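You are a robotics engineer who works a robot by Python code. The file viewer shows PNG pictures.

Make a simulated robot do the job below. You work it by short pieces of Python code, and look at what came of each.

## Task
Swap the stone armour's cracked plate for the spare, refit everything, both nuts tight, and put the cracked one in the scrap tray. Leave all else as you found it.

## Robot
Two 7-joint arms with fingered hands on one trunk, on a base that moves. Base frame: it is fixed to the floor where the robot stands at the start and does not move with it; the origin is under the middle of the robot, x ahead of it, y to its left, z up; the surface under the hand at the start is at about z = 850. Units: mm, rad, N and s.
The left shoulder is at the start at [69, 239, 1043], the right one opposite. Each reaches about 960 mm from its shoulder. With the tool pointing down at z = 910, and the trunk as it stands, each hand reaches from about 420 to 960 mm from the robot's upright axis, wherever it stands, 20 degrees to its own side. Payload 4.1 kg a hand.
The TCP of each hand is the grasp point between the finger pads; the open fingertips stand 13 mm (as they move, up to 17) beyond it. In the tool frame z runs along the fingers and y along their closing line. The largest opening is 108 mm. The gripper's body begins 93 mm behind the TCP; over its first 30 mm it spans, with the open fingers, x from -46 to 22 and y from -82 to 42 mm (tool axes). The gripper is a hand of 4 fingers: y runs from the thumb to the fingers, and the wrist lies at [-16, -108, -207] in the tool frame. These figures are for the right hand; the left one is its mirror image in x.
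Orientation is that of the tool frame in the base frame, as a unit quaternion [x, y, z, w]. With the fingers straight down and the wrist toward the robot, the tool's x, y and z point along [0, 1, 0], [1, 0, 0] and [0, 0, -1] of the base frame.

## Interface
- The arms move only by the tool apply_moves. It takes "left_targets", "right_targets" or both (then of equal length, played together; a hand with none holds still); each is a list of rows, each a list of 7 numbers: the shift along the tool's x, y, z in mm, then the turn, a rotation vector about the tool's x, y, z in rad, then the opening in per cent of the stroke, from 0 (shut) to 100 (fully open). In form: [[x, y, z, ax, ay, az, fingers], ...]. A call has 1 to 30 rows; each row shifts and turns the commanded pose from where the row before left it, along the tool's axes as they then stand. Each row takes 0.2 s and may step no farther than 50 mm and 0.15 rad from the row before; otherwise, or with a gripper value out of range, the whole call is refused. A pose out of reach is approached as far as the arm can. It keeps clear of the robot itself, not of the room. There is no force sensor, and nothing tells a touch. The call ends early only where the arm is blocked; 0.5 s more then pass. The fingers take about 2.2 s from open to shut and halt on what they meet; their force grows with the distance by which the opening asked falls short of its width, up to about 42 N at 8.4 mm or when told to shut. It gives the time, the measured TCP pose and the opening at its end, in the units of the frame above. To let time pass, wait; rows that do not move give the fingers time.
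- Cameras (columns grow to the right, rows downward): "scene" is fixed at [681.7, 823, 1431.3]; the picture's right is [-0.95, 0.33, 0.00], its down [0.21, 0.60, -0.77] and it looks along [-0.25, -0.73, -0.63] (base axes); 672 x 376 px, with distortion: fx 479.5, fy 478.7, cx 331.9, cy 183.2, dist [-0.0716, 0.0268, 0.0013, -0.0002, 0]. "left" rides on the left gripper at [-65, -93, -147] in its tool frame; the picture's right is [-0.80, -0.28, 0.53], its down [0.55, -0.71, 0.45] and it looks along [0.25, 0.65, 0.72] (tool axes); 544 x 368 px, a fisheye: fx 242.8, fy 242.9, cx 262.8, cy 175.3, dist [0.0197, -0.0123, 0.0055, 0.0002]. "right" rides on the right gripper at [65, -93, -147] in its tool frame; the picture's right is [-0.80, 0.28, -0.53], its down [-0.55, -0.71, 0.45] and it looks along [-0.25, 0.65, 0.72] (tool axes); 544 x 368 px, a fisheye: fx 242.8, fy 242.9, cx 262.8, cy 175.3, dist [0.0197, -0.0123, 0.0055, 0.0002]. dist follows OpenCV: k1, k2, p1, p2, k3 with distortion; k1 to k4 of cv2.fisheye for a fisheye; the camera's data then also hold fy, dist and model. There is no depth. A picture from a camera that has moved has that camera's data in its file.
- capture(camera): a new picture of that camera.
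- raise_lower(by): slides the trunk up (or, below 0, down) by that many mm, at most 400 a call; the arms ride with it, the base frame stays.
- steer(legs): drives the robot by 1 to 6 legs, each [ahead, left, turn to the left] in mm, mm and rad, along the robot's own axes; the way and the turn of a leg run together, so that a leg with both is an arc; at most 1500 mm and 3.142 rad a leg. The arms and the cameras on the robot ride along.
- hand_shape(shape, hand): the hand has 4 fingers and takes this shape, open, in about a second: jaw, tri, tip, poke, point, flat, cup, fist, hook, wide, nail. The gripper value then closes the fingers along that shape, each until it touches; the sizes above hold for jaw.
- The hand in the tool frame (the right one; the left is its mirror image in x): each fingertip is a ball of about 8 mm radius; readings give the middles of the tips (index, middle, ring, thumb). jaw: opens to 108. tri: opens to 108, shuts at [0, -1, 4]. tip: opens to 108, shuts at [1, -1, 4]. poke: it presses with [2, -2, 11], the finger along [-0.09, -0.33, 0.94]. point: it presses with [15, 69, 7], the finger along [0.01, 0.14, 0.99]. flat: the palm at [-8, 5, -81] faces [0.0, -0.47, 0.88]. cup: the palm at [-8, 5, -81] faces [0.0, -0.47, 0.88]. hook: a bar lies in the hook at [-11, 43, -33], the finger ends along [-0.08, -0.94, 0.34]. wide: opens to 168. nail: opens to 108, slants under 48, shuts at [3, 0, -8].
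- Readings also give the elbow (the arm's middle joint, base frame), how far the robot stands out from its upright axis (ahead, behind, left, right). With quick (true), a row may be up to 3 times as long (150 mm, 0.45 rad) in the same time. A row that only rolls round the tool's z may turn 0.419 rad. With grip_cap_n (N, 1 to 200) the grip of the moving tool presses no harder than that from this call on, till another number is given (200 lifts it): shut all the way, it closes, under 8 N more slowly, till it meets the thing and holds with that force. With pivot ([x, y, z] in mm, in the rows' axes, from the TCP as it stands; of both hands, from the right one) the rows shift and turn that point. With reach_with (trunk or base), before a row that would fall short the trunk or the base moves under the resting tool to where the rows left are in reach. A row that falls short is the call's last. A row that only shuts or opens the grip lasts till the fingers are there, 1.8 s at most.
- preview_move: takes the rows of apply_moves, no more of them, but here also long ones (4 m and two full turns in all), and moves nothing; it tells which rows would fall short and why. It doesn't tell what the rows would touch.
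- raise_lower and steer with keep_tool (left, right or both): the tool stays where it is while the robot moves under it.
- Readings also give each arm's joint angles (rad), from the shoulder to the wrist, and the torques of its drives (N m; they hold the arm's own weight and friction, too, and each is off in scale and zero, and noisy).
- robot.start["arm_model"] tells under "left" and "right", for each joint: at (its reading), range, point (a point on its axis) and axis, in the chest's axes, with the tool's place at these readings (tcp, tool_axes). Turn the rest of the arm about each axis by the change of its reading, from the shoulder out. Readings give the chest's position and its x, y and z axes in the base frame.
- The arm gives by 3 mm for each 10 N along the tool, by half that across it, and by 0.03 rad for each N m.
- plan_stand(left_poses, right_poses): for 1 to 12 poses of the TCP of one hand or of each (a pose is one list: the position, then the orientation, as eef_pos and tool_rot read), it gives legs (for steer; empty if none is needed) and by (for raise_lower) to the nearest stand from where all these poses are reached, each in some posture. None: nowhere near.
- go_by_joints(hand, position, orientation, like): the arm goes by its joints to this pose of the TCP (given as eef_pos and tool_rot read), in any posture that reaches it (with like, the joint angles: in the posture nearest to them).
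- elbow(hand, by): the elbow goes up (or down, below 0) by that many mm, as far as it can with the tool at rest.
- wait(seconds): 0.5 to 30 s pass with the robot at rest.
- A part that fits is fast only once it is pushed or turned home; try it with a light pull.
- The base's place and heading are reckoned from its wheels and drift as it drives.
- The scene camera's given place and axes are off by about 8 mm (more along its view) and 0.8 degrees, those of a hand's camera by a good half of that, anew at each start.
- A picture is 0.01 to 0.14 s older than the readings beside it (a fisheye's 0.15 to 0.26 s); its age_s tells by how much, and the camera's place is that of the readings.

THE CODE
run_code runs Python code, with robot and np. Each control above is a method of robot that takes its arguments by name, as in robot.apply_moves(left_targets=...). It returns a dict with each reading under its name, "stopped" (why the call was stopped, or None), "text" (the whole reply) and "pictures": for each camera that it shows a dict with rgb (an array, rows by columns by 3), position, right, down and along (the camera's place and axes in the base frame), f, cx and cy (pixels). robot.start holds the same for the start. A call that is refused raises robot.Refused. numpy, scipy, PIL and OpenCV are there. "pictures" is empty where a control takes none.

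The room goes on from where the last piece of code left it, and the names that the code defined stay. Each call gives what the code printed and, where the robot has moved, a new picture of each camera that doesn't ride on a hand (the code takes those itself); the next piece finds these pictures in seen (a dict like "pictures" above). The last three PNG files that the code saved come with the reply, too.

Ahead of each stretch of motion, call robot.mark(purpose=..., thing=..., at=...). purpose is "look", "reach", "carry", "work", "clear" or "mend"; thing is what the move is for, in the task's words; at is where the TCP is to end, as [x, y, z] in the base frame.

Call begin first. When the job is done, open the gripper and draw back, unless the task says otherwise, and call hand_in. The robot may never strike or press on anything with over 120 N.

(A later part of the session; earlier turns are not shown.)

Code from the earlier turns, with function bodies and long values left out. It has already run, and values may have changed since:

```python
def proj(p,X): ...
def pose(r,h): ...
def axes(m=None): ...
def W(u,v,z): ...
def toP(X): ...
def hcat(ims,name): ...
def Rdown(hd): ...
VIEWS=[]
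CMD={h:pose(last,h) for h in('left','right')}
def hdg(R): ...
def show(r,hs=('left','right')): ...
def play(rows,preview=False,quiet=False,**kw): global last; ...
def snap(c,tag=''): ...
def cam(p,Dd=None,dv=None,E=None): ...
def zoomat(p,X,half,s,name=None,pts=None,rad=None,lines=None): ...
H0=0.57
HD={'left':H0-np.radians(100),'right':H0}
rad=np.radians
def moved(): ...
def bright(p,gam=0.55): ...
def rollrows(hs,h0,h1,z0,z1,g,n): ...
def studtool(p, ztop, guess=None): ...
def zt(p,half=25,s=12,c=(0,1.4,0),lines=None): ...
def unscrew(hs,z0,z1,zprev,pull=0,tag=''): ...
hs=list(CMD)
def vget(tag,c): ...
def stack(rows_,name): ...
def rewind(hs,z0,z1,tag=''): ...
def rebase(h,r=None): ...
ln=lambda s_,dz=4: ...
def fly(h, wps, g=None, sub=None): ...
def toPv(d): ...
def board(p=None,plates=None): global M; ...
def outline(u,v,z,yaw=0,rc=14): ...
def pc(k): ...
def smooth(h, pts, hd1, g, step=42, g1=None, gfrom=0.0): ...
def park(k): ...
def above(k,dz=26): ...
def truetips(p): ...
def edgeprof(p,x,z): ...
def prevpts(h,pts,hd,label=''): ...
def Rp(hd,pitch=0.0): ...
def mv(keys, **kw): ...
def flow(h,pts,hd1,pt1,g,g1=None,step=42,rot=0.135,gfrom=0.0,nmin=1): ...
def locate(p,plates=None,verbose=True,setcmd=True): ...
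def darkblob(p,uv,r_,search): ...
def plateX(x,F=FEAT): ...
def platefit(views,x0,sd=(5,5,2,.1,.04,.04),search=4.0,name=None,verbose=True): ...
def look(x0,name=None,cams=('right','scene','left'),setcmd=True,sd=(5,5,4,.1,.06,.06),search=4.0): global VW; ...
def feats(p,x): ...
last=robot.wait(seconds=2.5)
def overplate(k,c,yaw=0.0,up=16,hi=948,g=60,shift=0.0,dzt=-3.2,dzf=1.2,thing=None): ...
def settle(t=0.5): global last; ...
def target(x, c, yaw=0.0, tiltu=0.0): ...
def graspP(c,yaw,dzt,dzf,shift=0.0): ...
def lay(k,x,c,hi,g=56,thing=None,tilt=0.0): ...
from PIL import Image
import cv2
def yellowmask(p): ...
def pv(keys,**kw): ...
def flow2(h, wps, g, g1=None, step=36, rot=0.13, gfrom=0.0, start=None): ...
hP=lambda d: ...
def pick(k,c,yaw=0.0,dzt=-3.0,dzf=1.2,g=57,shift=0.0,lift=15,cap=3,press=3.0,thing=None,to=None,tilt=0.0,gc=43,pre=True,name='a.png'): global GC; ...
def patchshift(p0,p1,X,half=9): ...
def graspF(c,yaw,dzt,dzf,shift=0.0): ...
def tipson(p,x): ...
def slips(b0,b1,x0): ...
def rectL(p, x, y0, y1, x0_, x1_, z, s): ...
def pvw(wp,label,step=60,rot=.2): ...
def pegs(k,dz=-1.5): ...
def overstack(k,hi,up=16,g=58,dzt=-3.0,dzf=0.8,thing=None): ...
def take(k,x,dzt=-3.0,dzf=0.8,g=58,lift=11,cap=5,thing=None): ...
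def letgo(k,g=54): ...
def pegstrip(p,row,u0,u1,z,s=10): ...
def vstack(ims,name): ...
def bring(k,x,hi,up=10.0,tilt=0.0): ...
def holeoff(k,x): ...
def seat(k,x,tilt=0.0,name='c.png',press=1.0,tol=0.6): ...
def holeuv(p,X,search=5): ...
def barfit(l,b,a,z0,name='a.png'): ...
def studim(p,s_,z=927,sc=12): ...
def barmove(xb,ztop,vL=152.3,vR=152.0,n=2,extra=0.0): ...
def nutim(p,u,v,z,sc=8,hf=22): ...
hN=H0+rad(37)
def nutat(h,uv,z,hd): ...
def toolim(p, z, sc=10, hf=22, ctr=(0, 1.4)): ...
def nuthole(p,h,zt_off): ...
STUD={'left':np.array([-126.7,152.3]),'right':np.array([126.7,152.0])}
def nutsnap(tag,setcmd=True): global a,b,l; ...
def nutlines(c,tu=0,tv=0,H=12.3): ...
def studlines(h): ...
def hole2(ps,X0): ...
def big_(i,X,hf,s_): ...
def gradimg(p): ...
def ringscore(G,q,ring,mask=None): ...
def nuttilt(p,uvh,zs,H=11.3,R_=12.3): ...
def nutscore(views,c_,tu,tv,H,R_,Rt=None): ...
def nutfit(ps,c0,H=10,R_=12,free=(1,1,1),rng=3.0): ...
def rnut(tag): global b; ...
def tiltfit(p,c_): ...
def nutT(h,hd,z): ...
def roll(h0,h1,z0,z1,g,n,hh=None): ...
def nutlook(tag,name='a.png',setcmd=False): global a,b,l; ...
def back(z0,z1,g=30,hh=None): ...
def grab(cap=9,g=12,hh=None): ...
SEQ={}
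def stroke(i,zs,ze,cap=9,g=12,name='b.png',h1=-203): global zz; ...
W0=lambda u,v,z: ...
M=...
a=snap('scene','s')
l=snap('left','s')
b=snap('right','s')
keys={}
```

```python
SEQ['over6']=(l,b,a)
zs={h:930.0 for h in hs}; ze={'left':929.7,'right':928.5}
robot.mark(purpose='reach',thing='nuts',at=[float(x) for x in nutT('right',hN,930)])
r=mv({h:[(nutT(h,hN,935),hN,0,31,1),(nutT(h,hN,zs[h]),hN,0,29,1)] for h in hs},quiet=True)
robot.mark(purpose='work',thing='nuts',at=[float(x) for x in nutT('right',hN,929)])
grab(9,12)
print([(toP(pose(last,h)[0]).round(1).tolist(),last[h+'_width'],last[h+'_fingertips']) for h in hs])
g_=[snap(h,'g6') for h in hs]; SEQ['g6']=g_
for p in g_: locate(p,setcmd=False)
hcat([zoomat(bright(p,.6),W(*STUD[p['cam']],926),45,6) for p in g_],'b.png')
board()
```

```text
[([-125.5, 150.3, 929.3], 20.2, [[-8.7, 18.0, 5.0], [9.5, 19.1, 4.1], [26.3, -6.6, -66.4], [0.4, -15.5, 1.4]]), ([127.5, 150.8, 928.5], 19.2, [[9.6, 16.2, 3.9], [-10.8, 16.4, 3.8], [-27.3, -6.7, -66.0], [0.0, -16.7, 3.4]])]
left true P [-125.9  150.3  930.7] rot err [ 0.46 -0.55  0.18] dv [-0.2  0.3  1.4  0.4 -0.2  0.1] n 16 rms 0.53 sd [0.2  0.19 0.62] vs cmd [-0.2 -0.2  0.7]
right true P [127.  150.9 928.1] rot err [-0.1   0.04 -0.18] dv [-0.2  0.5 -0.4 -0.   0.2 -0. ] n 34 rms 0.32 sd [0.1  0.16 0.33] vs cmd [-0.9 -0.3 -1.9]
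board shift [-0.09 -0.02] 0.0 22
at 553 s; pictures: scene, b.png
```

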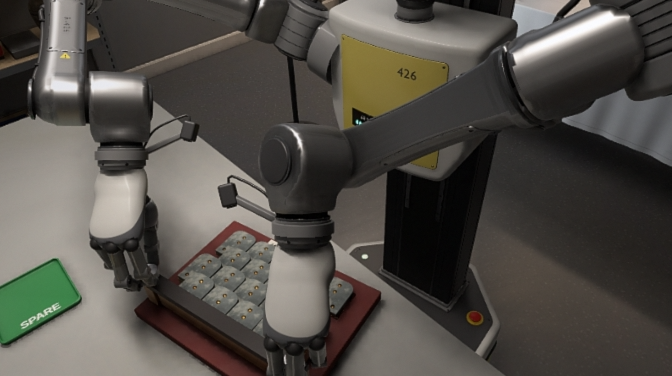

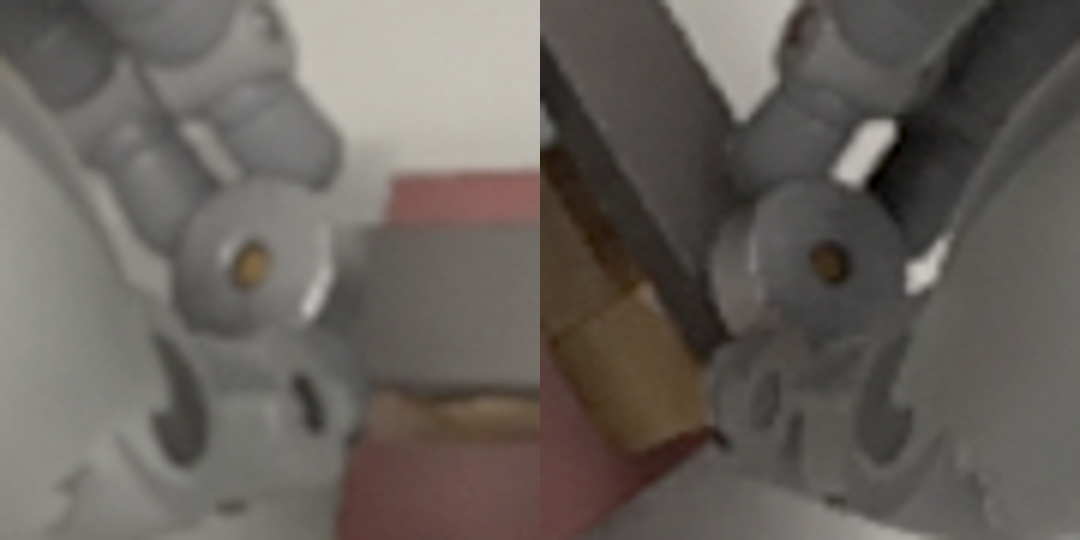

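```python
t0=[(last[h+'_joint torques'][6]) for h in hs]
r=mv(roll(37,-203,zs,ze,12,20),quick=True,quiet=True); show(r); settle(); show(last)
zz=nutlook('n6b','b.png'); SEQ['n6b']=(l,b,a)
print(t0, [k for k in SEQ])
print('left nut vs stroke 1',patchshift(SEQ['n1'][2],a,W(-126.7,152.3,932),5))
```

```text
t=558.3 left: P[-126.   154.1  929.2] hd -208.6 err [-0.1  0.3 -0.5] [-0.37 -0.44 -0.16] w 19.9 elbow [ 411.  593. 1201.] q [1.822, 0.803, -1.58, 1.536, 2.332, -1.936, -2.457] stop None
    tips [[-10.3, 15.6, 4.3], [9.3, 17.8, 4.0]] [0.5, -16.7, 1.9] tau [24.44, 6.85, 8.95, -1.69, -0.18, -0.41, 0.01]
t=558.3 right: P[127.3 152.6 930.1] hd -208.3 err [-0.3 -0.9  1.6] [-0.12 -0.5   0.16] w 17.5 elbow [ 770.   50. 1217.] q [1.951, 0.641, -2.189, 1.112, -0.267, 1.599, 0.81] stop None
    tips [[9.9, 14.8, 3.7], [-8.1, 17.3, 3.8]] [0.0, -17.3, 3.4] tau [29.48, 7.97, 5.01, -3.07, 1.07, 0.92, 0.13]
t=558.8 left: P[-126.1  154.   929.5] hd -208.6 err [-0.2  0.3 -0.2] [-0.37 -0.44 -0.16] w 18.8 elbow [ 411.  593. 1201.] q [1.824, 0.803, -1.58, 1.534, 2.332, -1.936, -2.457] stop None
    tips [[-8.8, 16.3, 4.1], [9.3, 17.8, 4.0]] [0.5, -16.7, 1.9] tau [25.09, 6.23, 8.79, -2.03, -0.13, -0.31, -0.02]
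t=558.8 right: P[127.4 152.7 930.2] hd -208.3 err [-0.2 -0.9  1.7] [-0.12 -0.5   0.16] w 16.8 elbow [ 770.   52. 1218.] q [1.951, 0.641, -2.189, 1.11, -0.267, 1.599, 0.81] stop None
    tips [[9.9, 14.8, 3.7], [-8.1, 17.3, 3.8]] [0.4, -16.9, 3.0] tau [29.43, 7.66, 5.1, -2.83, 1.02, 0.93, 0.17]
left loc TCP [-127.7  153.8  929.5] stud in tool [ 1.6  0.8 -0.2] top 929.75 w 18.8 t7 -0.02
right loc TCP [126.9 152.3 929.5] stud in tool [-0.   0.4  0.3] top 929.25 w 16.8 t7 0.17
board shift [ 0.13 -0.08] 0.0 14
[-0.03, 0.04] ['n1', 'n0', 'n2', 'n3', 3, 4, (5, 0), 5, (6, 0), 'over6', 'g6', 'n6b']
left nut vs stroke 1 (array([-1.5 , -7.75]), 17.260751366867236, 0.7156898379325867)
at 559 s; pictures: scene, b.png
```

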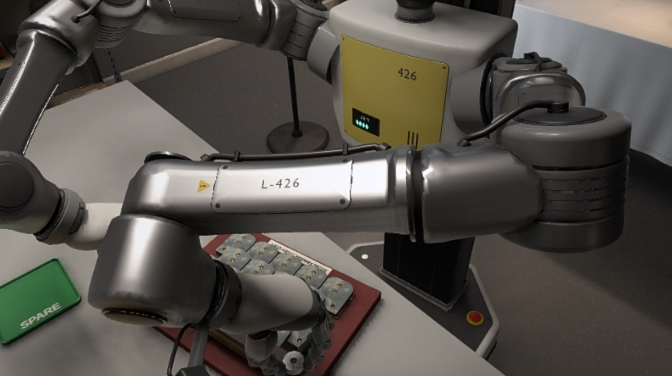

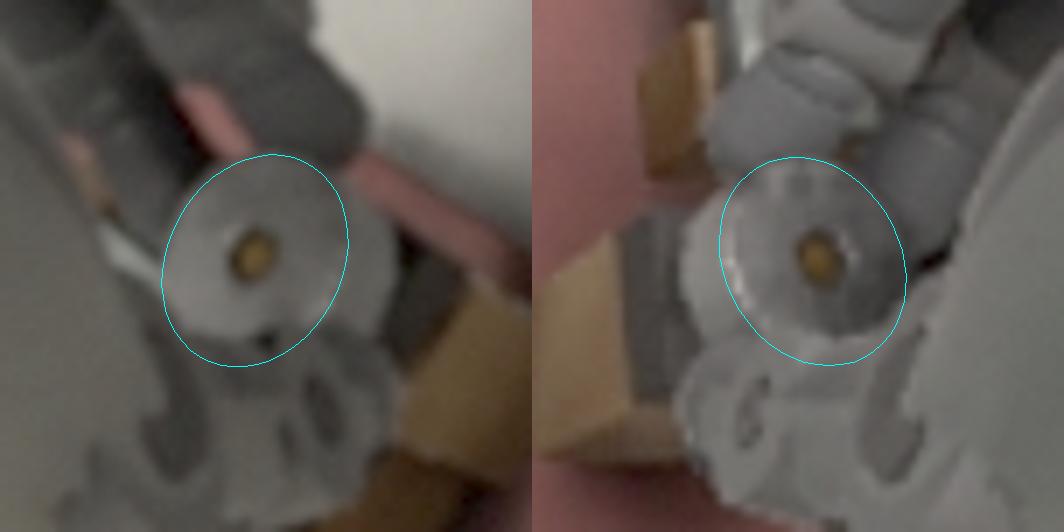

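```python
for i in range(8,30): 
    p=VIEWS[i]; h=p['cam']
    if h!='scene':
        t,R=pose(p['rd'],h); print(i,h,p['tag'],p['rd']['time'],t.round(1),round(np.degrees(hdg(R)-H0),1),p['rd'][h+'_width'],p['rd'][h+'_joint torques'][6])
    else: print(i,h,p['tag'])
def crop(p,half=30,s=7,c=None):
    im=bright(p,.6)['rgb']
    if c is None:
        t,R=pose(p['rd'],p['cam']); c=proj(cam(p),t+R@np.array([0,1.5,0]))[0].round().astype(int)
    return Image.fromarray(im[c[1]-half:c[1]+half,c[0]-half:c[0]+half]).resize((2*half*s,2*half*s),Image.BICUBIC)
def grid(rows,name):
    w=max(sum(i.width for i in r_) for r_ in rows); hh=sum(r_[0].height for r_ in rows); im=Image.new('RGB',(w,hh)); y=0
    for r_ in rows:
        x=0
        for i in r_: im.paste(i,(x,y)); x+=i.width
        y+=r_[0].height
    im.save(name)
o={h:[p for p in VIEWS[9:16] if p['cam']==h] for h in hs}
grid([[crop(p,26,6) for p in (SEQ[3][k],SEQ[4][k],SEQ[5][k],SEQ['n6b'][k],*o[h][:2])] for k,h in enumerate(hs)],'b.png')
```

```text
8 left h-100 12.5 [ 642.3  518.1 1006.4] -99.7 45.6 0.13
9 right h-100 16.2 [799.  319.6 999.3] -99.8 44.1 0.05
10 left h-205 19.4 [639.4 518.  954.9] -205.4 45.6 0.09
11 right h-205 19.4 [799.7 319.7 956.4] -205.1 44.1 0.02
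12 scene h-205
13 left at nut 21.2 [641.7 517.5 927.5] -203.3 33.4 0.05
14 right at nut 21.2 [802.  321.4 930.2] -203.3 32.7 0.05
15 left grip 22.9 [643.4 515.9 926.8] -203.2 14.5 0.13
16 right grip 22.9 [805.  321.6 929.6] -203.4 9.6 0.11
17 left t1 27.2 [639.4 523.2 931.2] -135.2 0.0 0.18
18 right t1 27.2 [800.3 323.2 930.3] -135.2 0.2 0.03
19 scene slip
20 left slip 27.2 [639.4 523.2 931.2] -135.2 0.0 0.18
21 right slip 27.2 [800.3 323.2 930.3] -135.2 0.2 0.03
22 left re 34.9 [618.1 502.3 955.8] -135.2 38.6 0.12
23 right re 34.9 [767.1 299.1 955.8] -135.3 15.8 0.08
24 scene re
25 right free 44.1 [767.  299.1 955.8] -135.3 26.3 0.08
26 right free 47.9 [767.  299.  955.9] -135.3 103.6 0.11
27 left at nut2 51.1 [618.6 502.8 931.2] -135.2 31.6 0.1
28 right at nut2 51.1 [769.8 295.3 929.2] -135.3 34.8 0.12
29 left at nut2b 51.1 [618.6 502.8 931.2] -135.2 31.6 0.1
at 559 s; pictures: b.png
```

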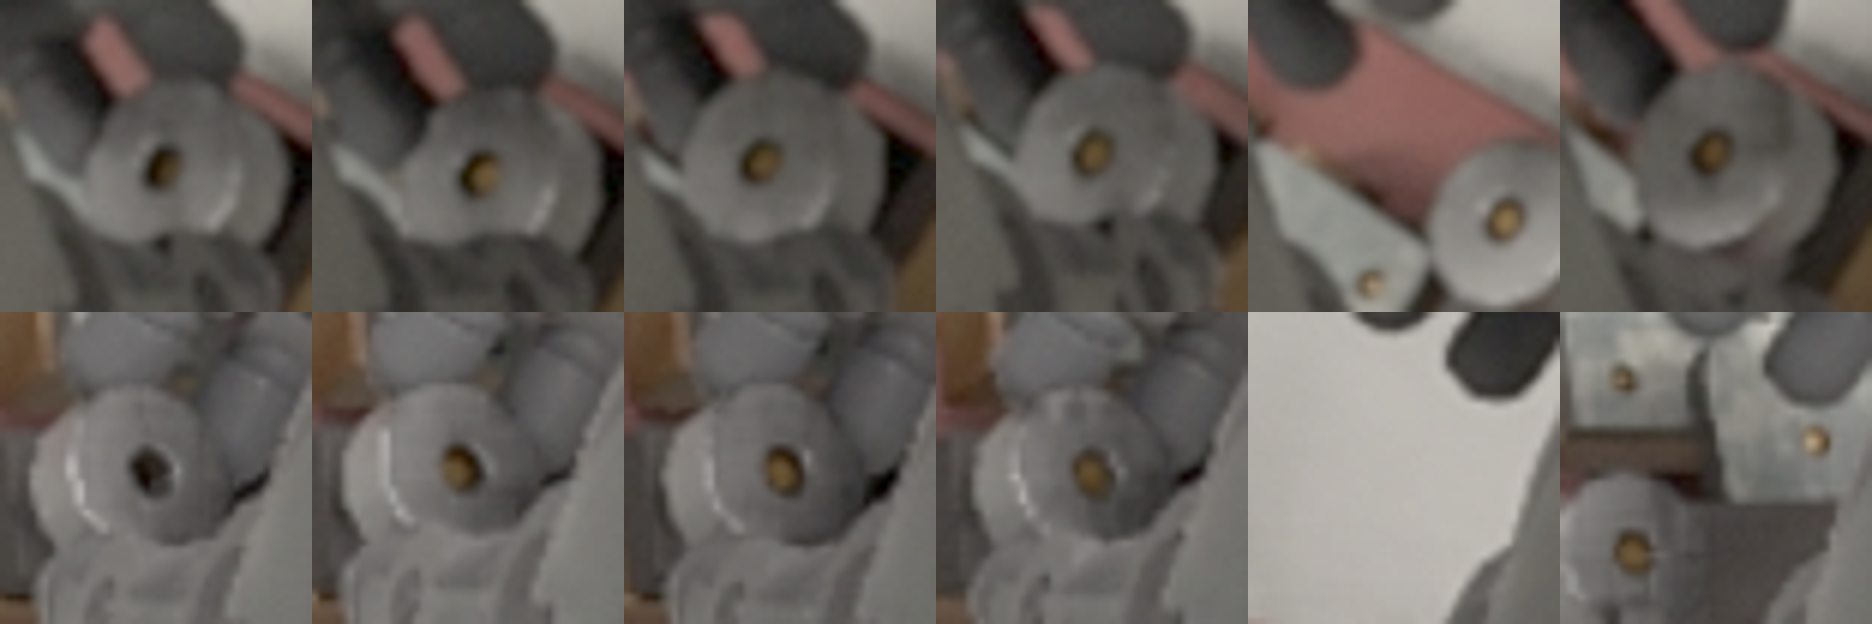

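```python
def ret(hfrom=-203,g=32,z=946,hh=hs):
    robot.mark(purpose='reach',thing='nuts',at=[float(x) for x in nutT('right',hN,z)])
    play({h:[[0,0,0,0,0,0,g]] for h in hh},quiet=True)
    n=int(np.ceil((37-hfrom)/20)); k=roll(hfrom,37,z,z,g,n,hh)
    for h in hh:
        p0=CMD[h][0].copy(); p0[2]=z-3
        k[h]=[(p0,HD[h],0.0,g,1)]+k[h]
    r=mv(k,quick=True,quiet=True); settle(); return r
ret()
board()
zz=nutlook('over7','b.png',setcmd=True); SEQ['over7']=(l,b,a)
grid([[crop(SEQ[k][i],40,6,proj(cam(SEQ[k][i]),W(*STUD[h],926))[0].round().astype(int)) for k in ('over6','over7')] for i,h in enumerate(hs)],'c.png')
```

```text
board shift [-0.07 -0.09] 0.01 22
left loc TCP [-127.3  150.4  946.6] stud in tool [-1.4  1.2 17.6] top 929.0 w 33.5 t7 0.04
right loc TCP [128.5 151.2 945.3] stud in tool [ 1.1  1.6 16. ] top 929.25 w 34.5 t7 0.1
board shift [-0.08 -0.07] 0.0 22
at 566 s; pictures: scene, b.png, c.png
```

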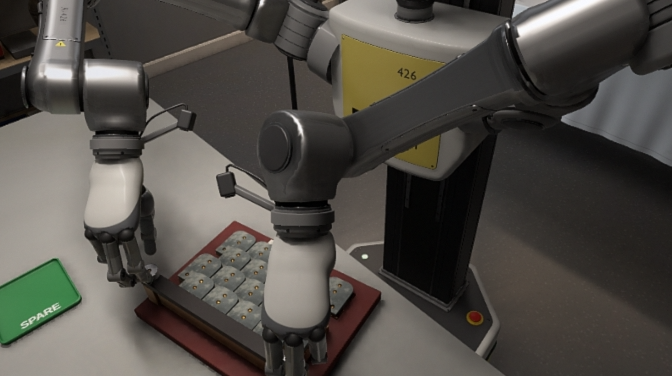

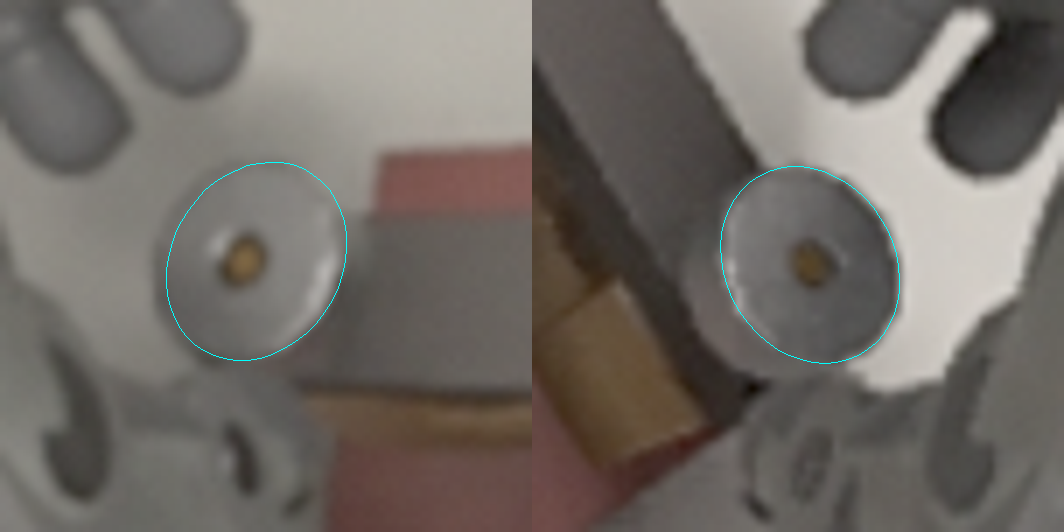

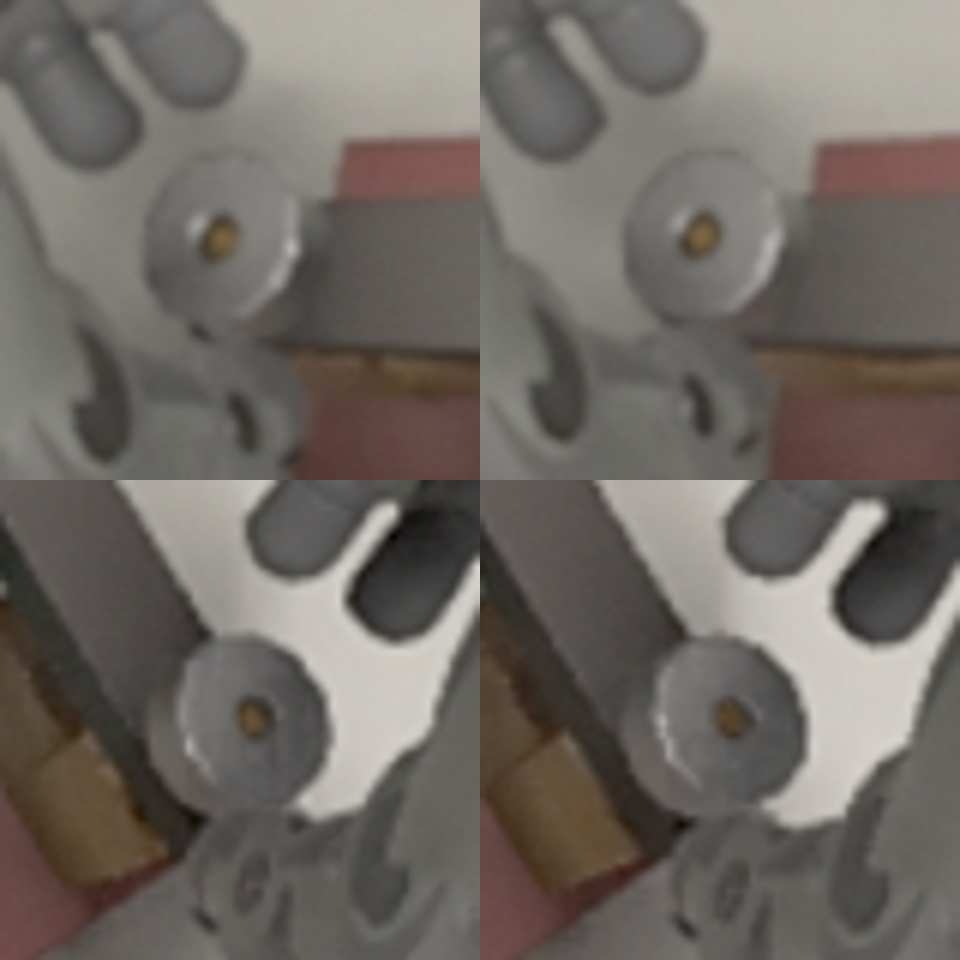

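```python
def rect(p,c,z,hf=20,sc=8,m=None):
    xs=(np.arange(2*hf*sc)+.5)/sc-hf; UU,VV=np.meshgrid(xs,-xs)
    U,V=axes() if m is None else axes(m); o_=(M if m is None else m)[:3]
    P_=W(c[0],c[1],z)+UU.ravel()[:,None]*U+VV.ravel()[:,None]*V
    uv=proj(cam(p),P_).astype(np.float32)
    return cv2.remap(p['rgb'].astype(np.float32),uv[:,0].reshape(UU.shape),uv[:,1].reshape(UU.shape),cv2.INTER_CUBIC)
def hp(im,s1=4,s2=16):
    g=im.mean(2); return cv2.GaussianBlur(g,(0,0),s1)-cv2.GaussianBlur(g,(0,0),s2)
rows=[]
for i,h in enumerate(hs):
    r_=[]
    for k in ('over6','over7'):
        im=rect(SEQ[k][i],STUD[h],929.3,20,10)
        r_.append(Image.fromarray(np.clip(255*(im/255)**.7,0,255).astype(np.uint8)))
        r_.append(Image.fromarray(np.clip(128+hp(im,2,14)*30,0,255).astype(np.uint8)).convert('RGB'))
    rows.append(r_)
grid(rows,'b.png')
p1=snap('right','t'); print(np.abs(p1['rgb'].astype(int)-SEQ['over7'][1]['rgb']).mean())
```

```text
code193:14: RuntimeWarning: invalid value encountered in power
  r_.append(Image.fromarray(np.clip(255*(im/255)**.7,0,255).astype(np.uint8)))
code193:14: RuntimeWarning: invalid value encountered in cast
  r_.append(Image.fromarray(np.clip(255*(im/255)**.7,0,255).astype(np.uint8)))
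4.072227328431373
at 566 s; pictures: b.png
```

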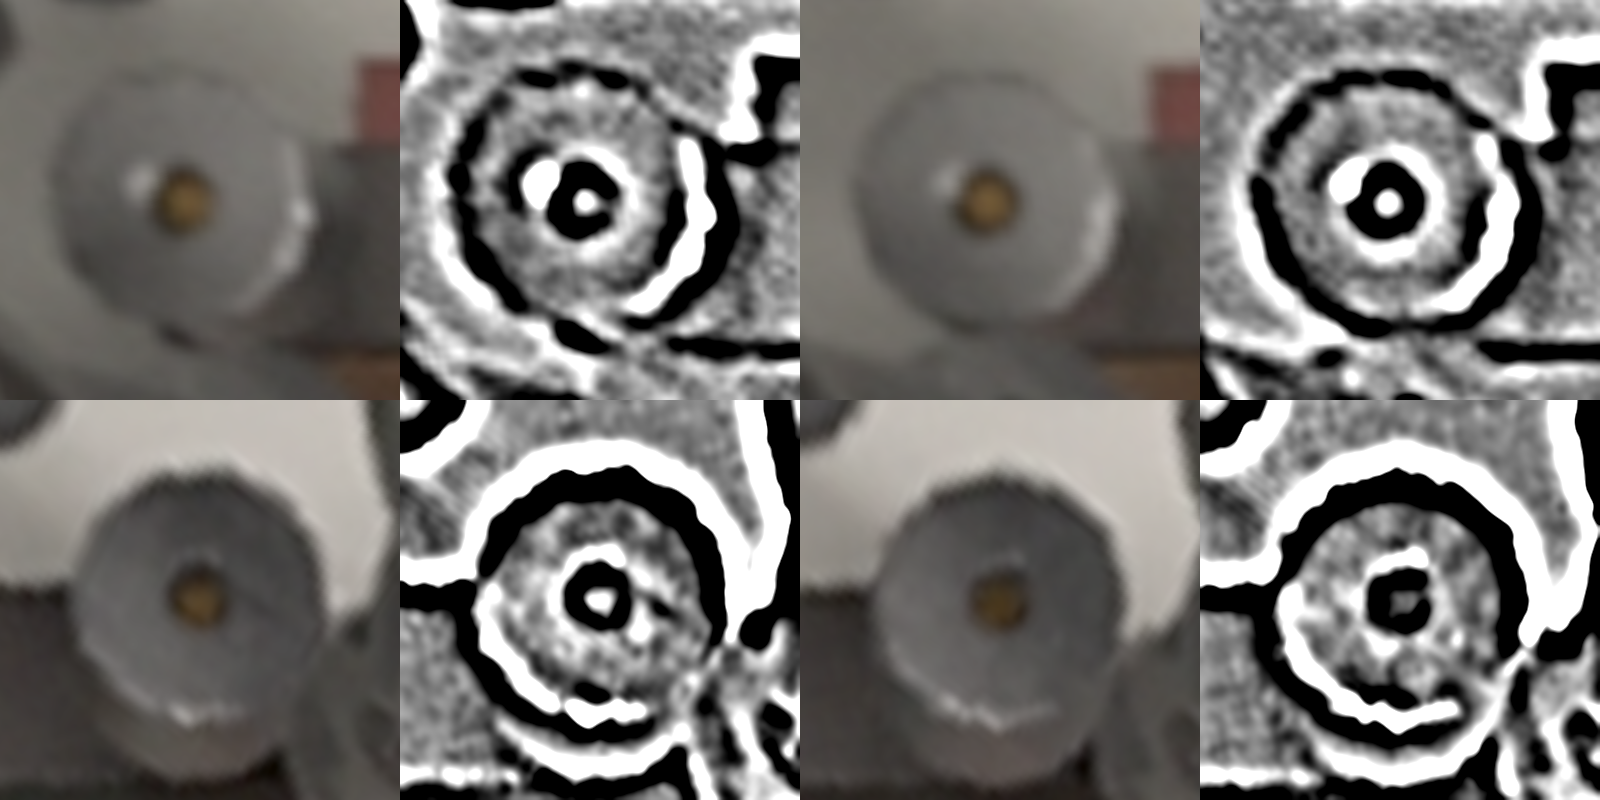

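```python
def avg(h,n=12,tag='avg'):
    ps=[robot.capture(camera=h)['pictures'][h] for i in range(n-1)]
    p=snap(h,tag); p['f32']=np.mean([q['rgb'].astype(np.float32) for q in ps+[p]],0); p['rgb']=np.clip(p['f32']+.5,0,255).astype(np.uint8)
    if h!='scene': locate(p,setcmd=False,verbose=False)
    return p
def rect(p,c,z,hf=20,sc=8):
    xs=(np.arange(2*hf*sc)+.5)/sc-hf; UU,VV=np.meshgrid(xs,-xs); U,V=axes()
    P_=W(c[0],c[1],z)+UU.ravel()[:,None]*U+VV.ravel()[:,None]*V
    uv=proj(cam(p),P_).astype(np.float32)
    return np.clip(cv2.remap(p.get('f32',p['rgb'].astype(np.float32)),uv[:,0].reshape(UU.shape),uv[:,1].reshape(UU.shape),cv2.INTER_CUBIC),0,255)
def pair(p,h,gain=50):
    im=rect(p,STUD[h],929.3,20,10)
    return [Image.fromarray(np.clip(255*(im/255)**.7,0,255).astype(np.uint8)),Image.fromarray(np.clip(128+hp(im,2,12)*gain,0,255).astype(np.uint8)).convert('RGB')]
AV={7:{h:avg(h,16) for h in hs}}
grid([pair(AV[7][h],h) for h in hs],'b.png')
print([toP(AV[7][h]['tool'][0]).round(2) for h in hs])
```

```text
[array([-127.26,  150.4 ,  946.6 ]), array([128.46, 151.23, 945.25])]
at 566 s; pictures: b.png
```

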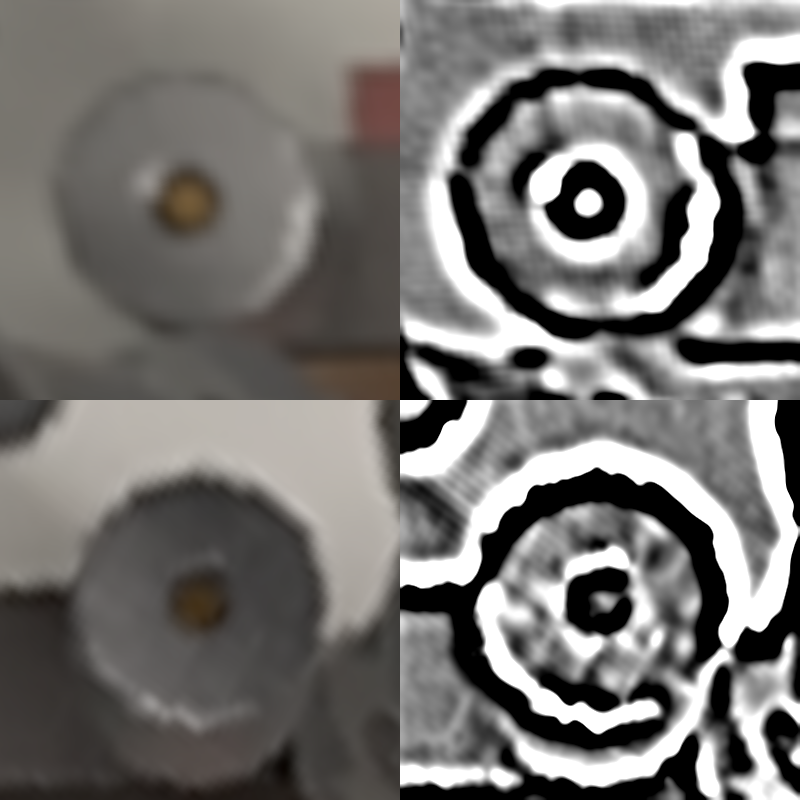

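```python
def down(zs,hh=hs):
    robot.mark(purpose='reach',thing='nuts',at=[float(x) for x in nutT('right',hN,zs['right'])])
    return mv({h:[(nutT(h,hN,937),hN,0,31,1),(nutT(h,hN,zs[h]),hN,0,29,1)] for h in hh},quiet=True)
zs={'left':929.3,'right':929.8}; ze={'left':929.2,'right':927.8}
down(zs)
robot.mark(purpose='work',thing='nuts',at=[float(x) for x in nutT('right',H0+rad(-188),929)])
grab(14,12)
print([(toP(pose(last,h)[0]).round(1).tolist(),last[h+'_width'],last[h+'_fingertips'],last[h+'_joint torques']) for h in hs])
g_=[avg(h,6,'g7') for h in hs]; SEQ['g7']=g_
print([toP(p['tool'][0]).round(1) for p in g_])
hcat([zoomat(bright(p,.6),W(*STUD[p['cam']],926),45,6) for p in g_],'b.png')
board()
```

```text
[([-126.1, 151.3, 928.0], 19.0, [[-9.8, 16.4, 4.2], [10.1, 16.6, 4.2], [26.5, -8.2, -61.7], [-0.6, -16.9, 2.9]], [18.27, 1.96, 6.83, -1.97, -0.89, -0.24, 0.07]), ([128.7, 151.2, 931.0], 21.2, [[9.0, 17.2, 3.9], [-8.9, 16.7, 3.1], [-27.0, -6.1, -61.8], [0.3, -18.1, 2.7]], [24.27, 3.7, 9.58, -0.46, 1.1, -0.65, 0.02])]
[array([-126.2,  151.2,  929.3]), array([127.6, 151.5, 930.5])]
board shift [-0.07 -0.07] 0.0 22
at 568 s; pictures: scene, b.png
```

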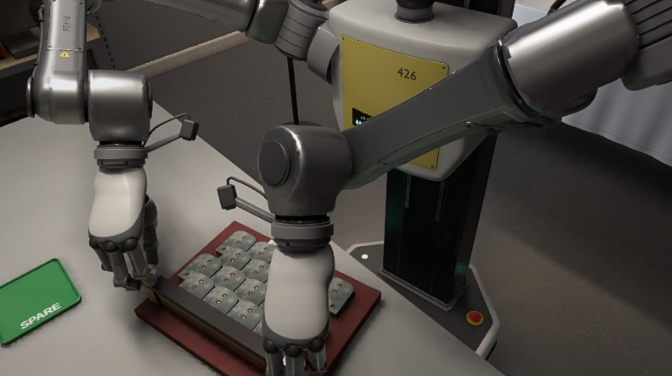

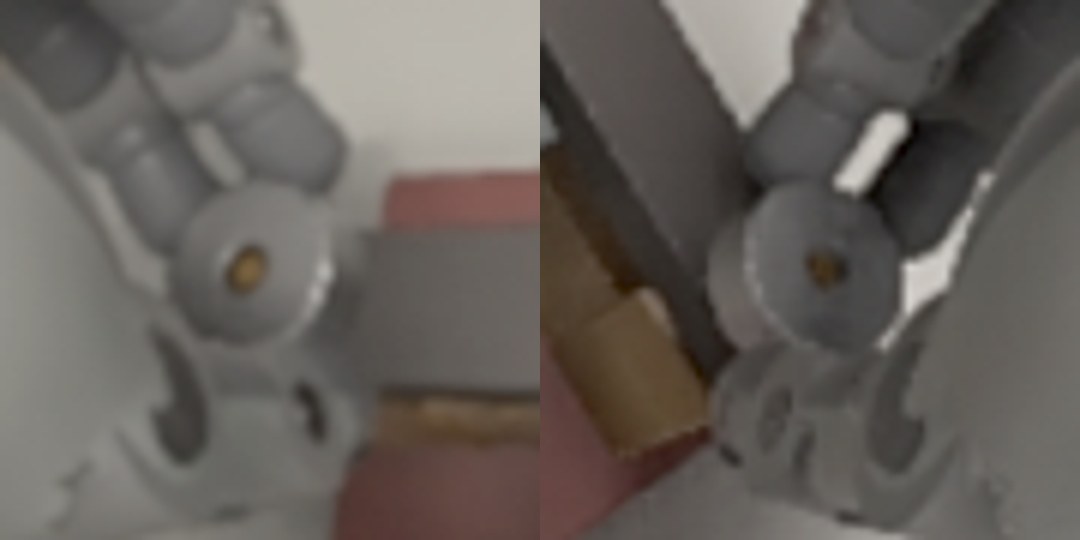

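```python
zm={'left':929.3,'right':928.3}
r=mv(roll(37,-8,{'left':929.3,'right':928.8},zm,12,5),quick=True,quiet=True); settle(); show(last)
g2=[avg(h,8,'g7b') for h in hs]; SEQ['g7b']=g2
print([toP(p['tool'][0]).round(1) for p in g2])
def rectT(p,z=929.3,hf=18,sc=10,ang=0):
    # rectified on the nut's top, in the hand's axes
    h=p['cam']; t,R=p['tool']; xs=(np.arange(2*hf*sc)+.5)/sc-hf; XX,YY=np.meshgrid(-xs,-xs); R=Rdown(hdg(R)+rad(ang))
    P_=W(*STUD[h],z)+XX.ravel()[:,None]*R[:,0]+YY.ravel()[:,None]*R[:,1]; uv=proj(cam(p),P_).astype(np.float32)
    return np.clip(cv2.remap(p.get('f32',p['rgb'].astype(np.float32)),uv[:,0].reshape(XX.shape),uv[:,1].reshape(XX.shape),cv2.INTER_CUBIC),0,255)
def pairT(p,gain=40):
    im=rectT(p); return [Image.fromarray(np.clip(255*(im/255)**.6,0,255).astype(np.uint8)),Image.fromarray(np.clip(128+hp(im,2,12)*gain,0,255).astype(np.uint8)).convert('RGB')]
grid([pairT(g_[i])+pairT(g2[i]) for i in (0,1)],'b.png')
board()
```

```text
t=569.6 left: P[-126.7  150.7  927.9] hd -13.3 err [ 0.6 -0.2 -1.4] [-0.41 -0.01  0.09] w 17.9 elbow [ 243.  625. 1280.] q [2.154, 1.23, -2.176, 2.356, 1.012, -0.829, 1.644] stop None
    tips [[-10.3, 16.6, 4.7], [10.1, 16.4, 4.3]] [0.5, -15.5, 2.1] tau [17.91, 0.45, 7.84, -1.32, -0.78, 0.12, -0.04]
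t=569.6 right: P[128.  150.3 931. ] hd -13.2 err [ 0.4 -1.   2.7] [ 0.39 -0.25  0.25] w 20.1 elbow [ 745.  -30. 1301.] q [2.159, 0.86, -1.958, 1.831, -1.703, 1.023, -1.552] stop None
    tips [[9.7, 16.2, 3.3], [-10.0, 15.9, 2.9]] [0.4, -17.5, 2.4] tau [22.57, 2.2, 7.5, -1.27, 0.84, -0.18, 0.01]
[array([-126.9,  150.8,  928.3]), array([127.2, 151. , 930.1])]
board shift [-0.04 -0.13] 0.05 22
at 570 s; pictures: scene, b.png
```

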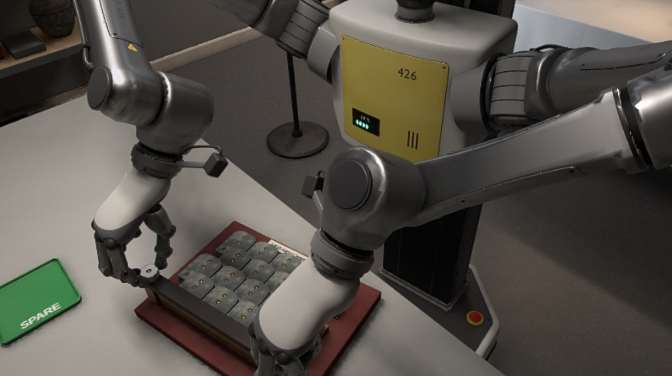

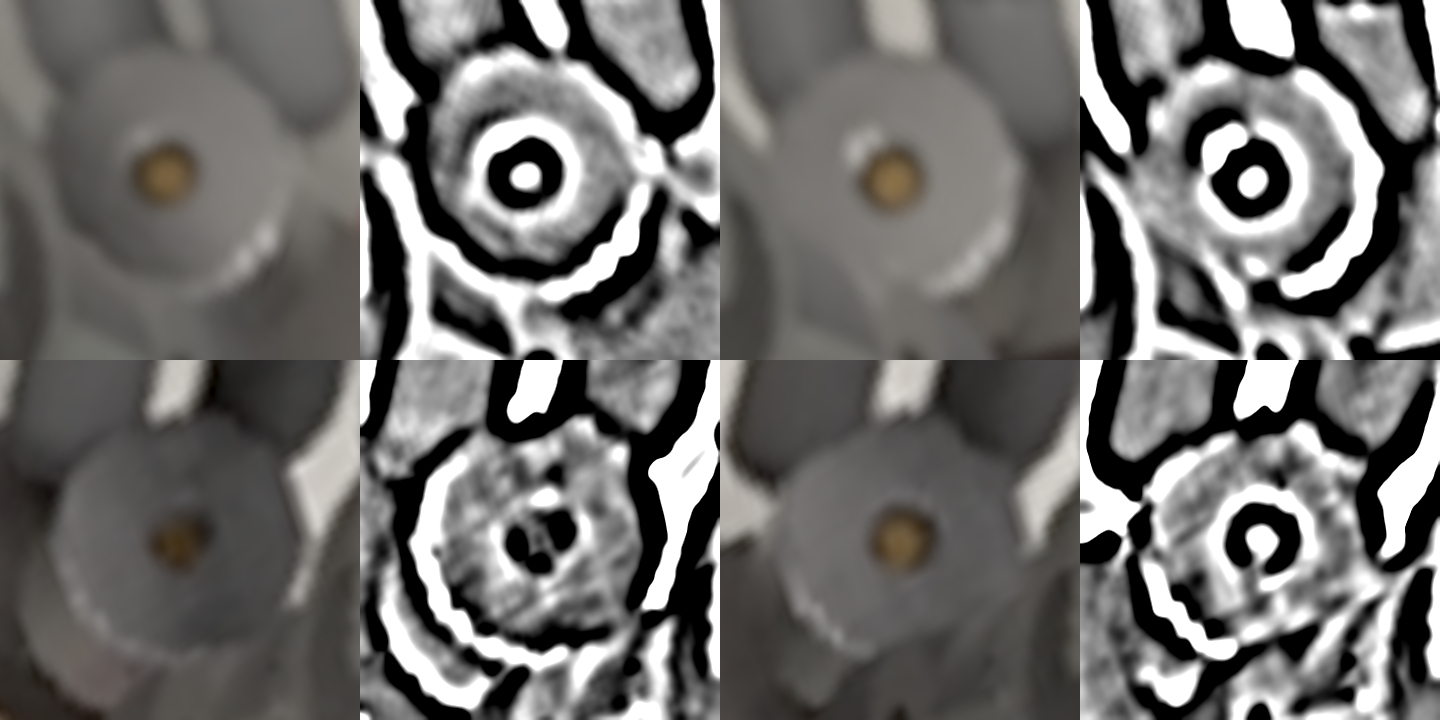

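```python
ze={'left':929.5,'right':927.0}
r=mv(roll(-8,-188,{'left':929.6,'right':927.6},ze,12,15),quick=True,quiet=True); show(r); settle(); show(last)
g3=[avg(h,8,'g7c') for h in hs]; SEQ['g7c']=g3
print([toP(p['tool'][0]).round(1) if 'tool' in p else None for p in g3])
for p in g3:
    if 'tool' not in p: p['tool']=pose(last,p['cam'])
grid([pairT(g2[i])+pairT(g3[i]) for i in (0,1)],'b.png')
board()
```

```text
t=573.1 left: P[-125.   152.3  927.7] hd -193.6 err [-0.8 -2.2 -1.8] [-1.18  0.49 -0.16] w 9.1 elbow [ 407.  608. 1176.] q [1.728, 0.826, -1.449, 1.478, 2.379, -1.944, -2.21] stop None
    tips [[-8.9, 13.9, 5.0], [9.9, 11.9, 3.8]] [0.4, -15.0, 2.8] tau [25.4, 8.99, 8.38, -2.14, -1.21, -0.55, 0.1]
t=573.1 right: P[126.1 152.6 929.5] hd -193.7 err [-0.9 -0.3  2.5] [-0.32 -0.07 -0.26] w 10.6 elbow [ 764.   78. 1211.] q [1.932, 0.571, -2.149, 1.014, -0.374, 1.749, 0.627] stop None
    tips [[8.1, 8.9, 4.8], [-8.9, 16.3, 5.2]] [0.8, -11.7, 3.0] tau [31.09, 7.7, 6.1, -3.1, 1.36, 0.37, -0.03]
t=573.6 left: P[-126.5  153.2  928.1] hd -193.9 err [-1.  -0.4 -1.4] [-1.09  0.43 -0.42] w 8.1 elbow [ 404.  608. 1174.] q [1.728, 0.827, -1.449, 1.48, 2.381, -1.948, -2.211] stop None
    tips [[-10.8, 13.1, 5.1], [10.5, 11.0, 3.8]] [-0.5, -15.3, 4.4] tau [25.72, 8.34, 8.39, -2.36, -1.17, -0.64, 0.11]
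t=573.6 right: P[125.7 152.5 929.7] hd -193.6 err [-1.2 -0.1  2.7] [-0.19  0.12 -0.16] w 12.1 elbow [ 765.   77. 1205.] q [1.932, 0.572, -2.147, 1.016, -0.374, 1.747, 0.625] stop None
    tips [[9.9, 10.5, 3.9], [-8.3, 15.4, 4.9]] [0.4, -12.2, 1.7] tau [29.75, 8.02, 5.57, -3.26, 1.3, 0.19, 0.02]
too few rivets 4
[array([-115.6,  148.8,  928.1]), None]
board shift [-11.31   2.59] -0.21 10
at 574 s; pictures: scene, b.png
```

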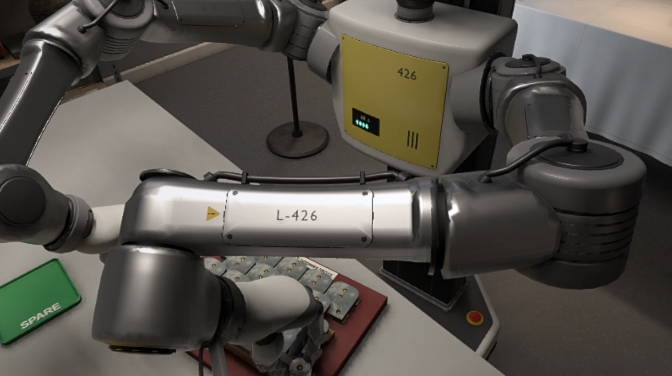

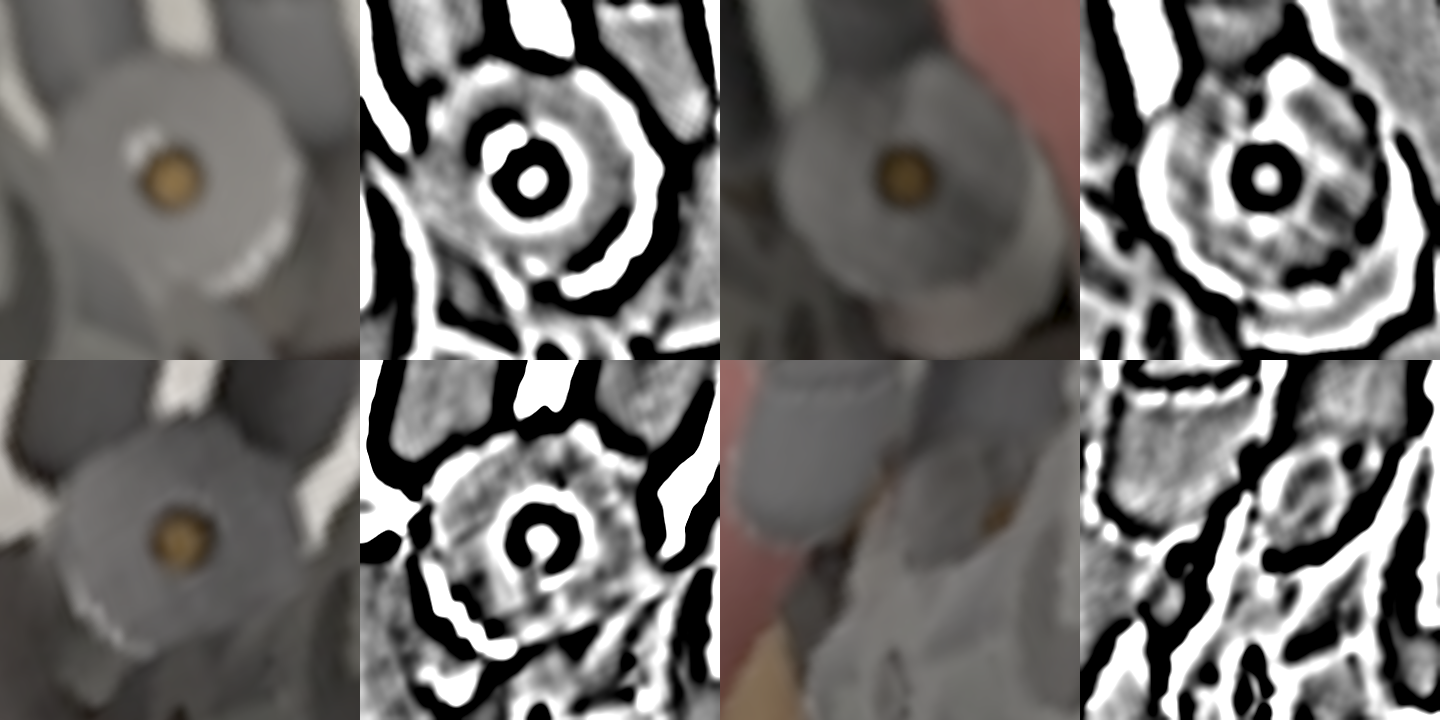

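```python
a=avg('scene',6); 
hcat([Image.fromarray(bright(p,.6)['rgb']).crop((130,60,430,330)).resize((900,810),Image.LANCZOS) for p in g3],'b.png')
Image.fromarray(bright(a,.7)['rgb']).crop((110,200,420,376)).resize((1240,704),Image.LANCZOS).save('a.png')
m=board(a); print(m)
```

```text
board shift [-11.31   2.59] -0.2 10
[591.21 340.93 879.94   0.66  45.93  37.98   8.05  12.94]
at 574 s; pictures: b.png, a.png
```

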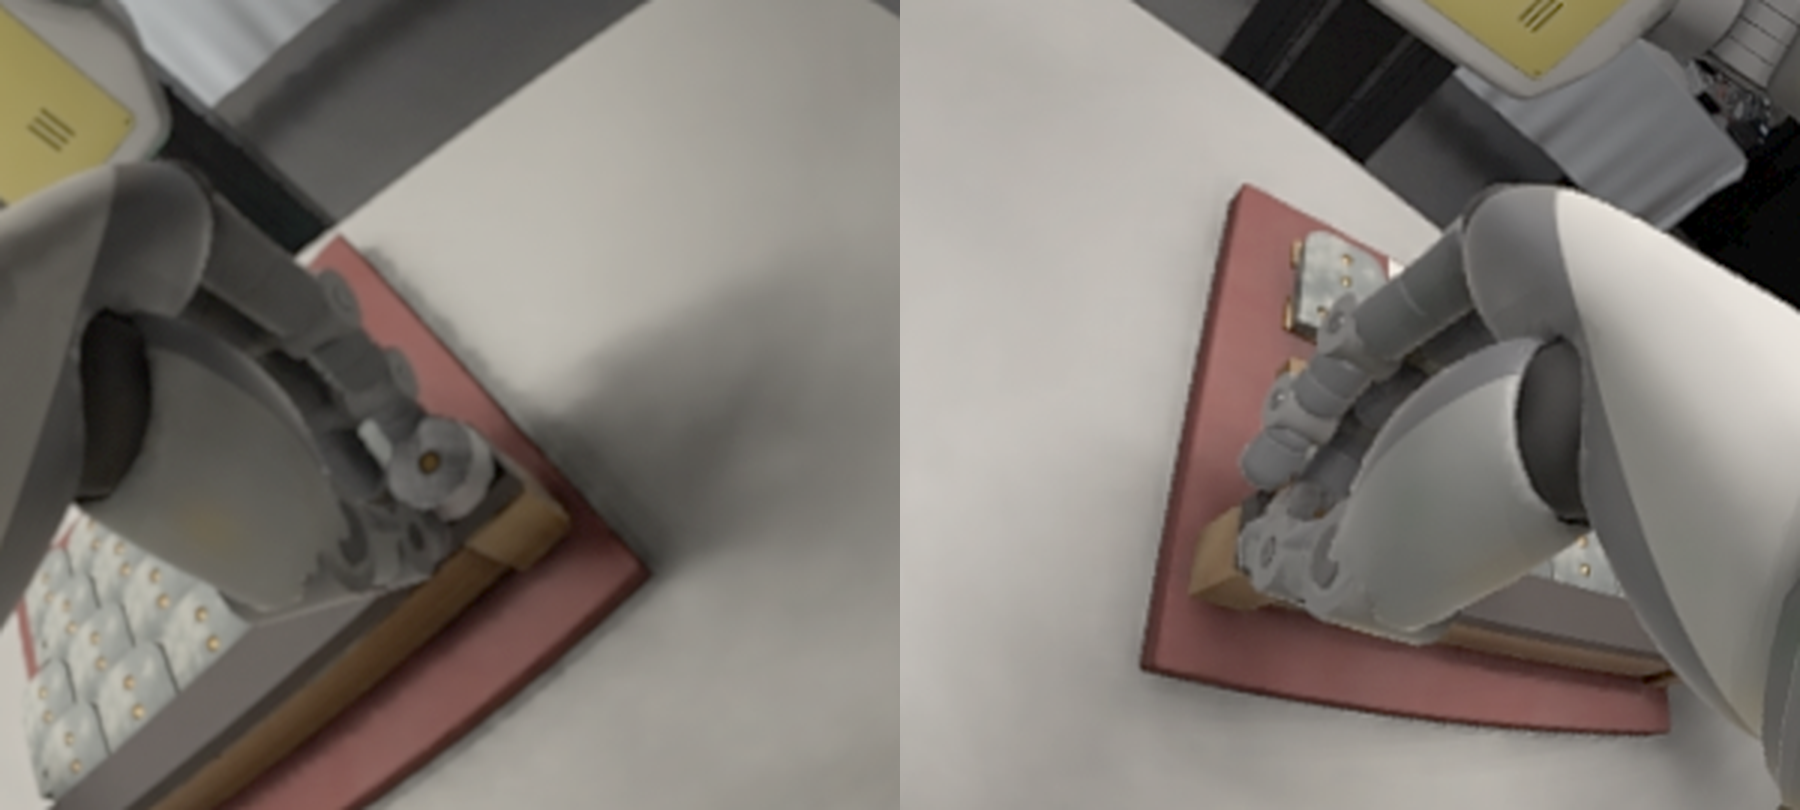

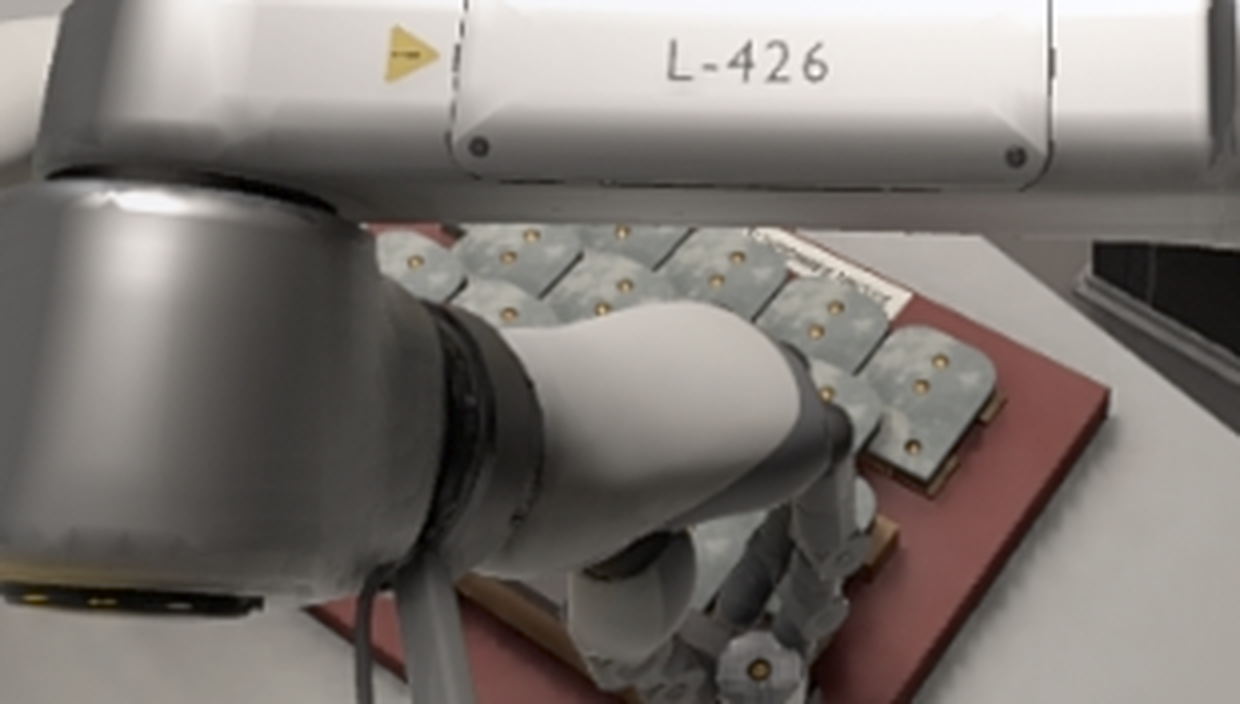

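```python
robot.mark(purpose='mend',thing='nuts',at=[float(x) for x in CMD['right'][0]+[0,0,19]])
play({h:[[0,0,0,0,0,0,36]] for h in hs},quiet=True)
mv({h:[(np.r_[CMD[h][0][:2],946.],HD[h],0.0,36,2)] for h in hs},quiet=True)
m=board(); 
if m is not None: M=m
print(moved())
k=roll(-188,37,946,946,32,12); print(pv(k,)[:100] if False else '')
r=mv(k,quick=True,quiet=True); settle()
a=avg('scene',6); m=board(a); M=m; print(moved())
AV[8]={h:avg(h,16) for h in hs}
for h in hs: CMD[h]=AV[8][h]['tool']; print(h,toP(CMD[h][0]).round(1),AV[8][h]['dv'])
grid([pair(AV[7][h],h) if False else pair(AV[8][h],h) for h in hs],'b.png')
```

```text
board shift [-11.22   2.61] -0.27 8
(np.float64(-18.8), np.float64(2.3), np.float64(-1.66))

board shift [-0.31 -0.07] 0.05 22
(np.float64(-19.2), np.float64(2.2), np.float64(-1.61))
left [-125.4  150.6  944.3] [-0.53 -0.32  1.52  0.01  0.01  0.  ]
right [130.  152.2 945.9] [-0.04  0.61 -1.17 -0.    0.    0.  ]
at 581 s; pictures: scene, b.png
```

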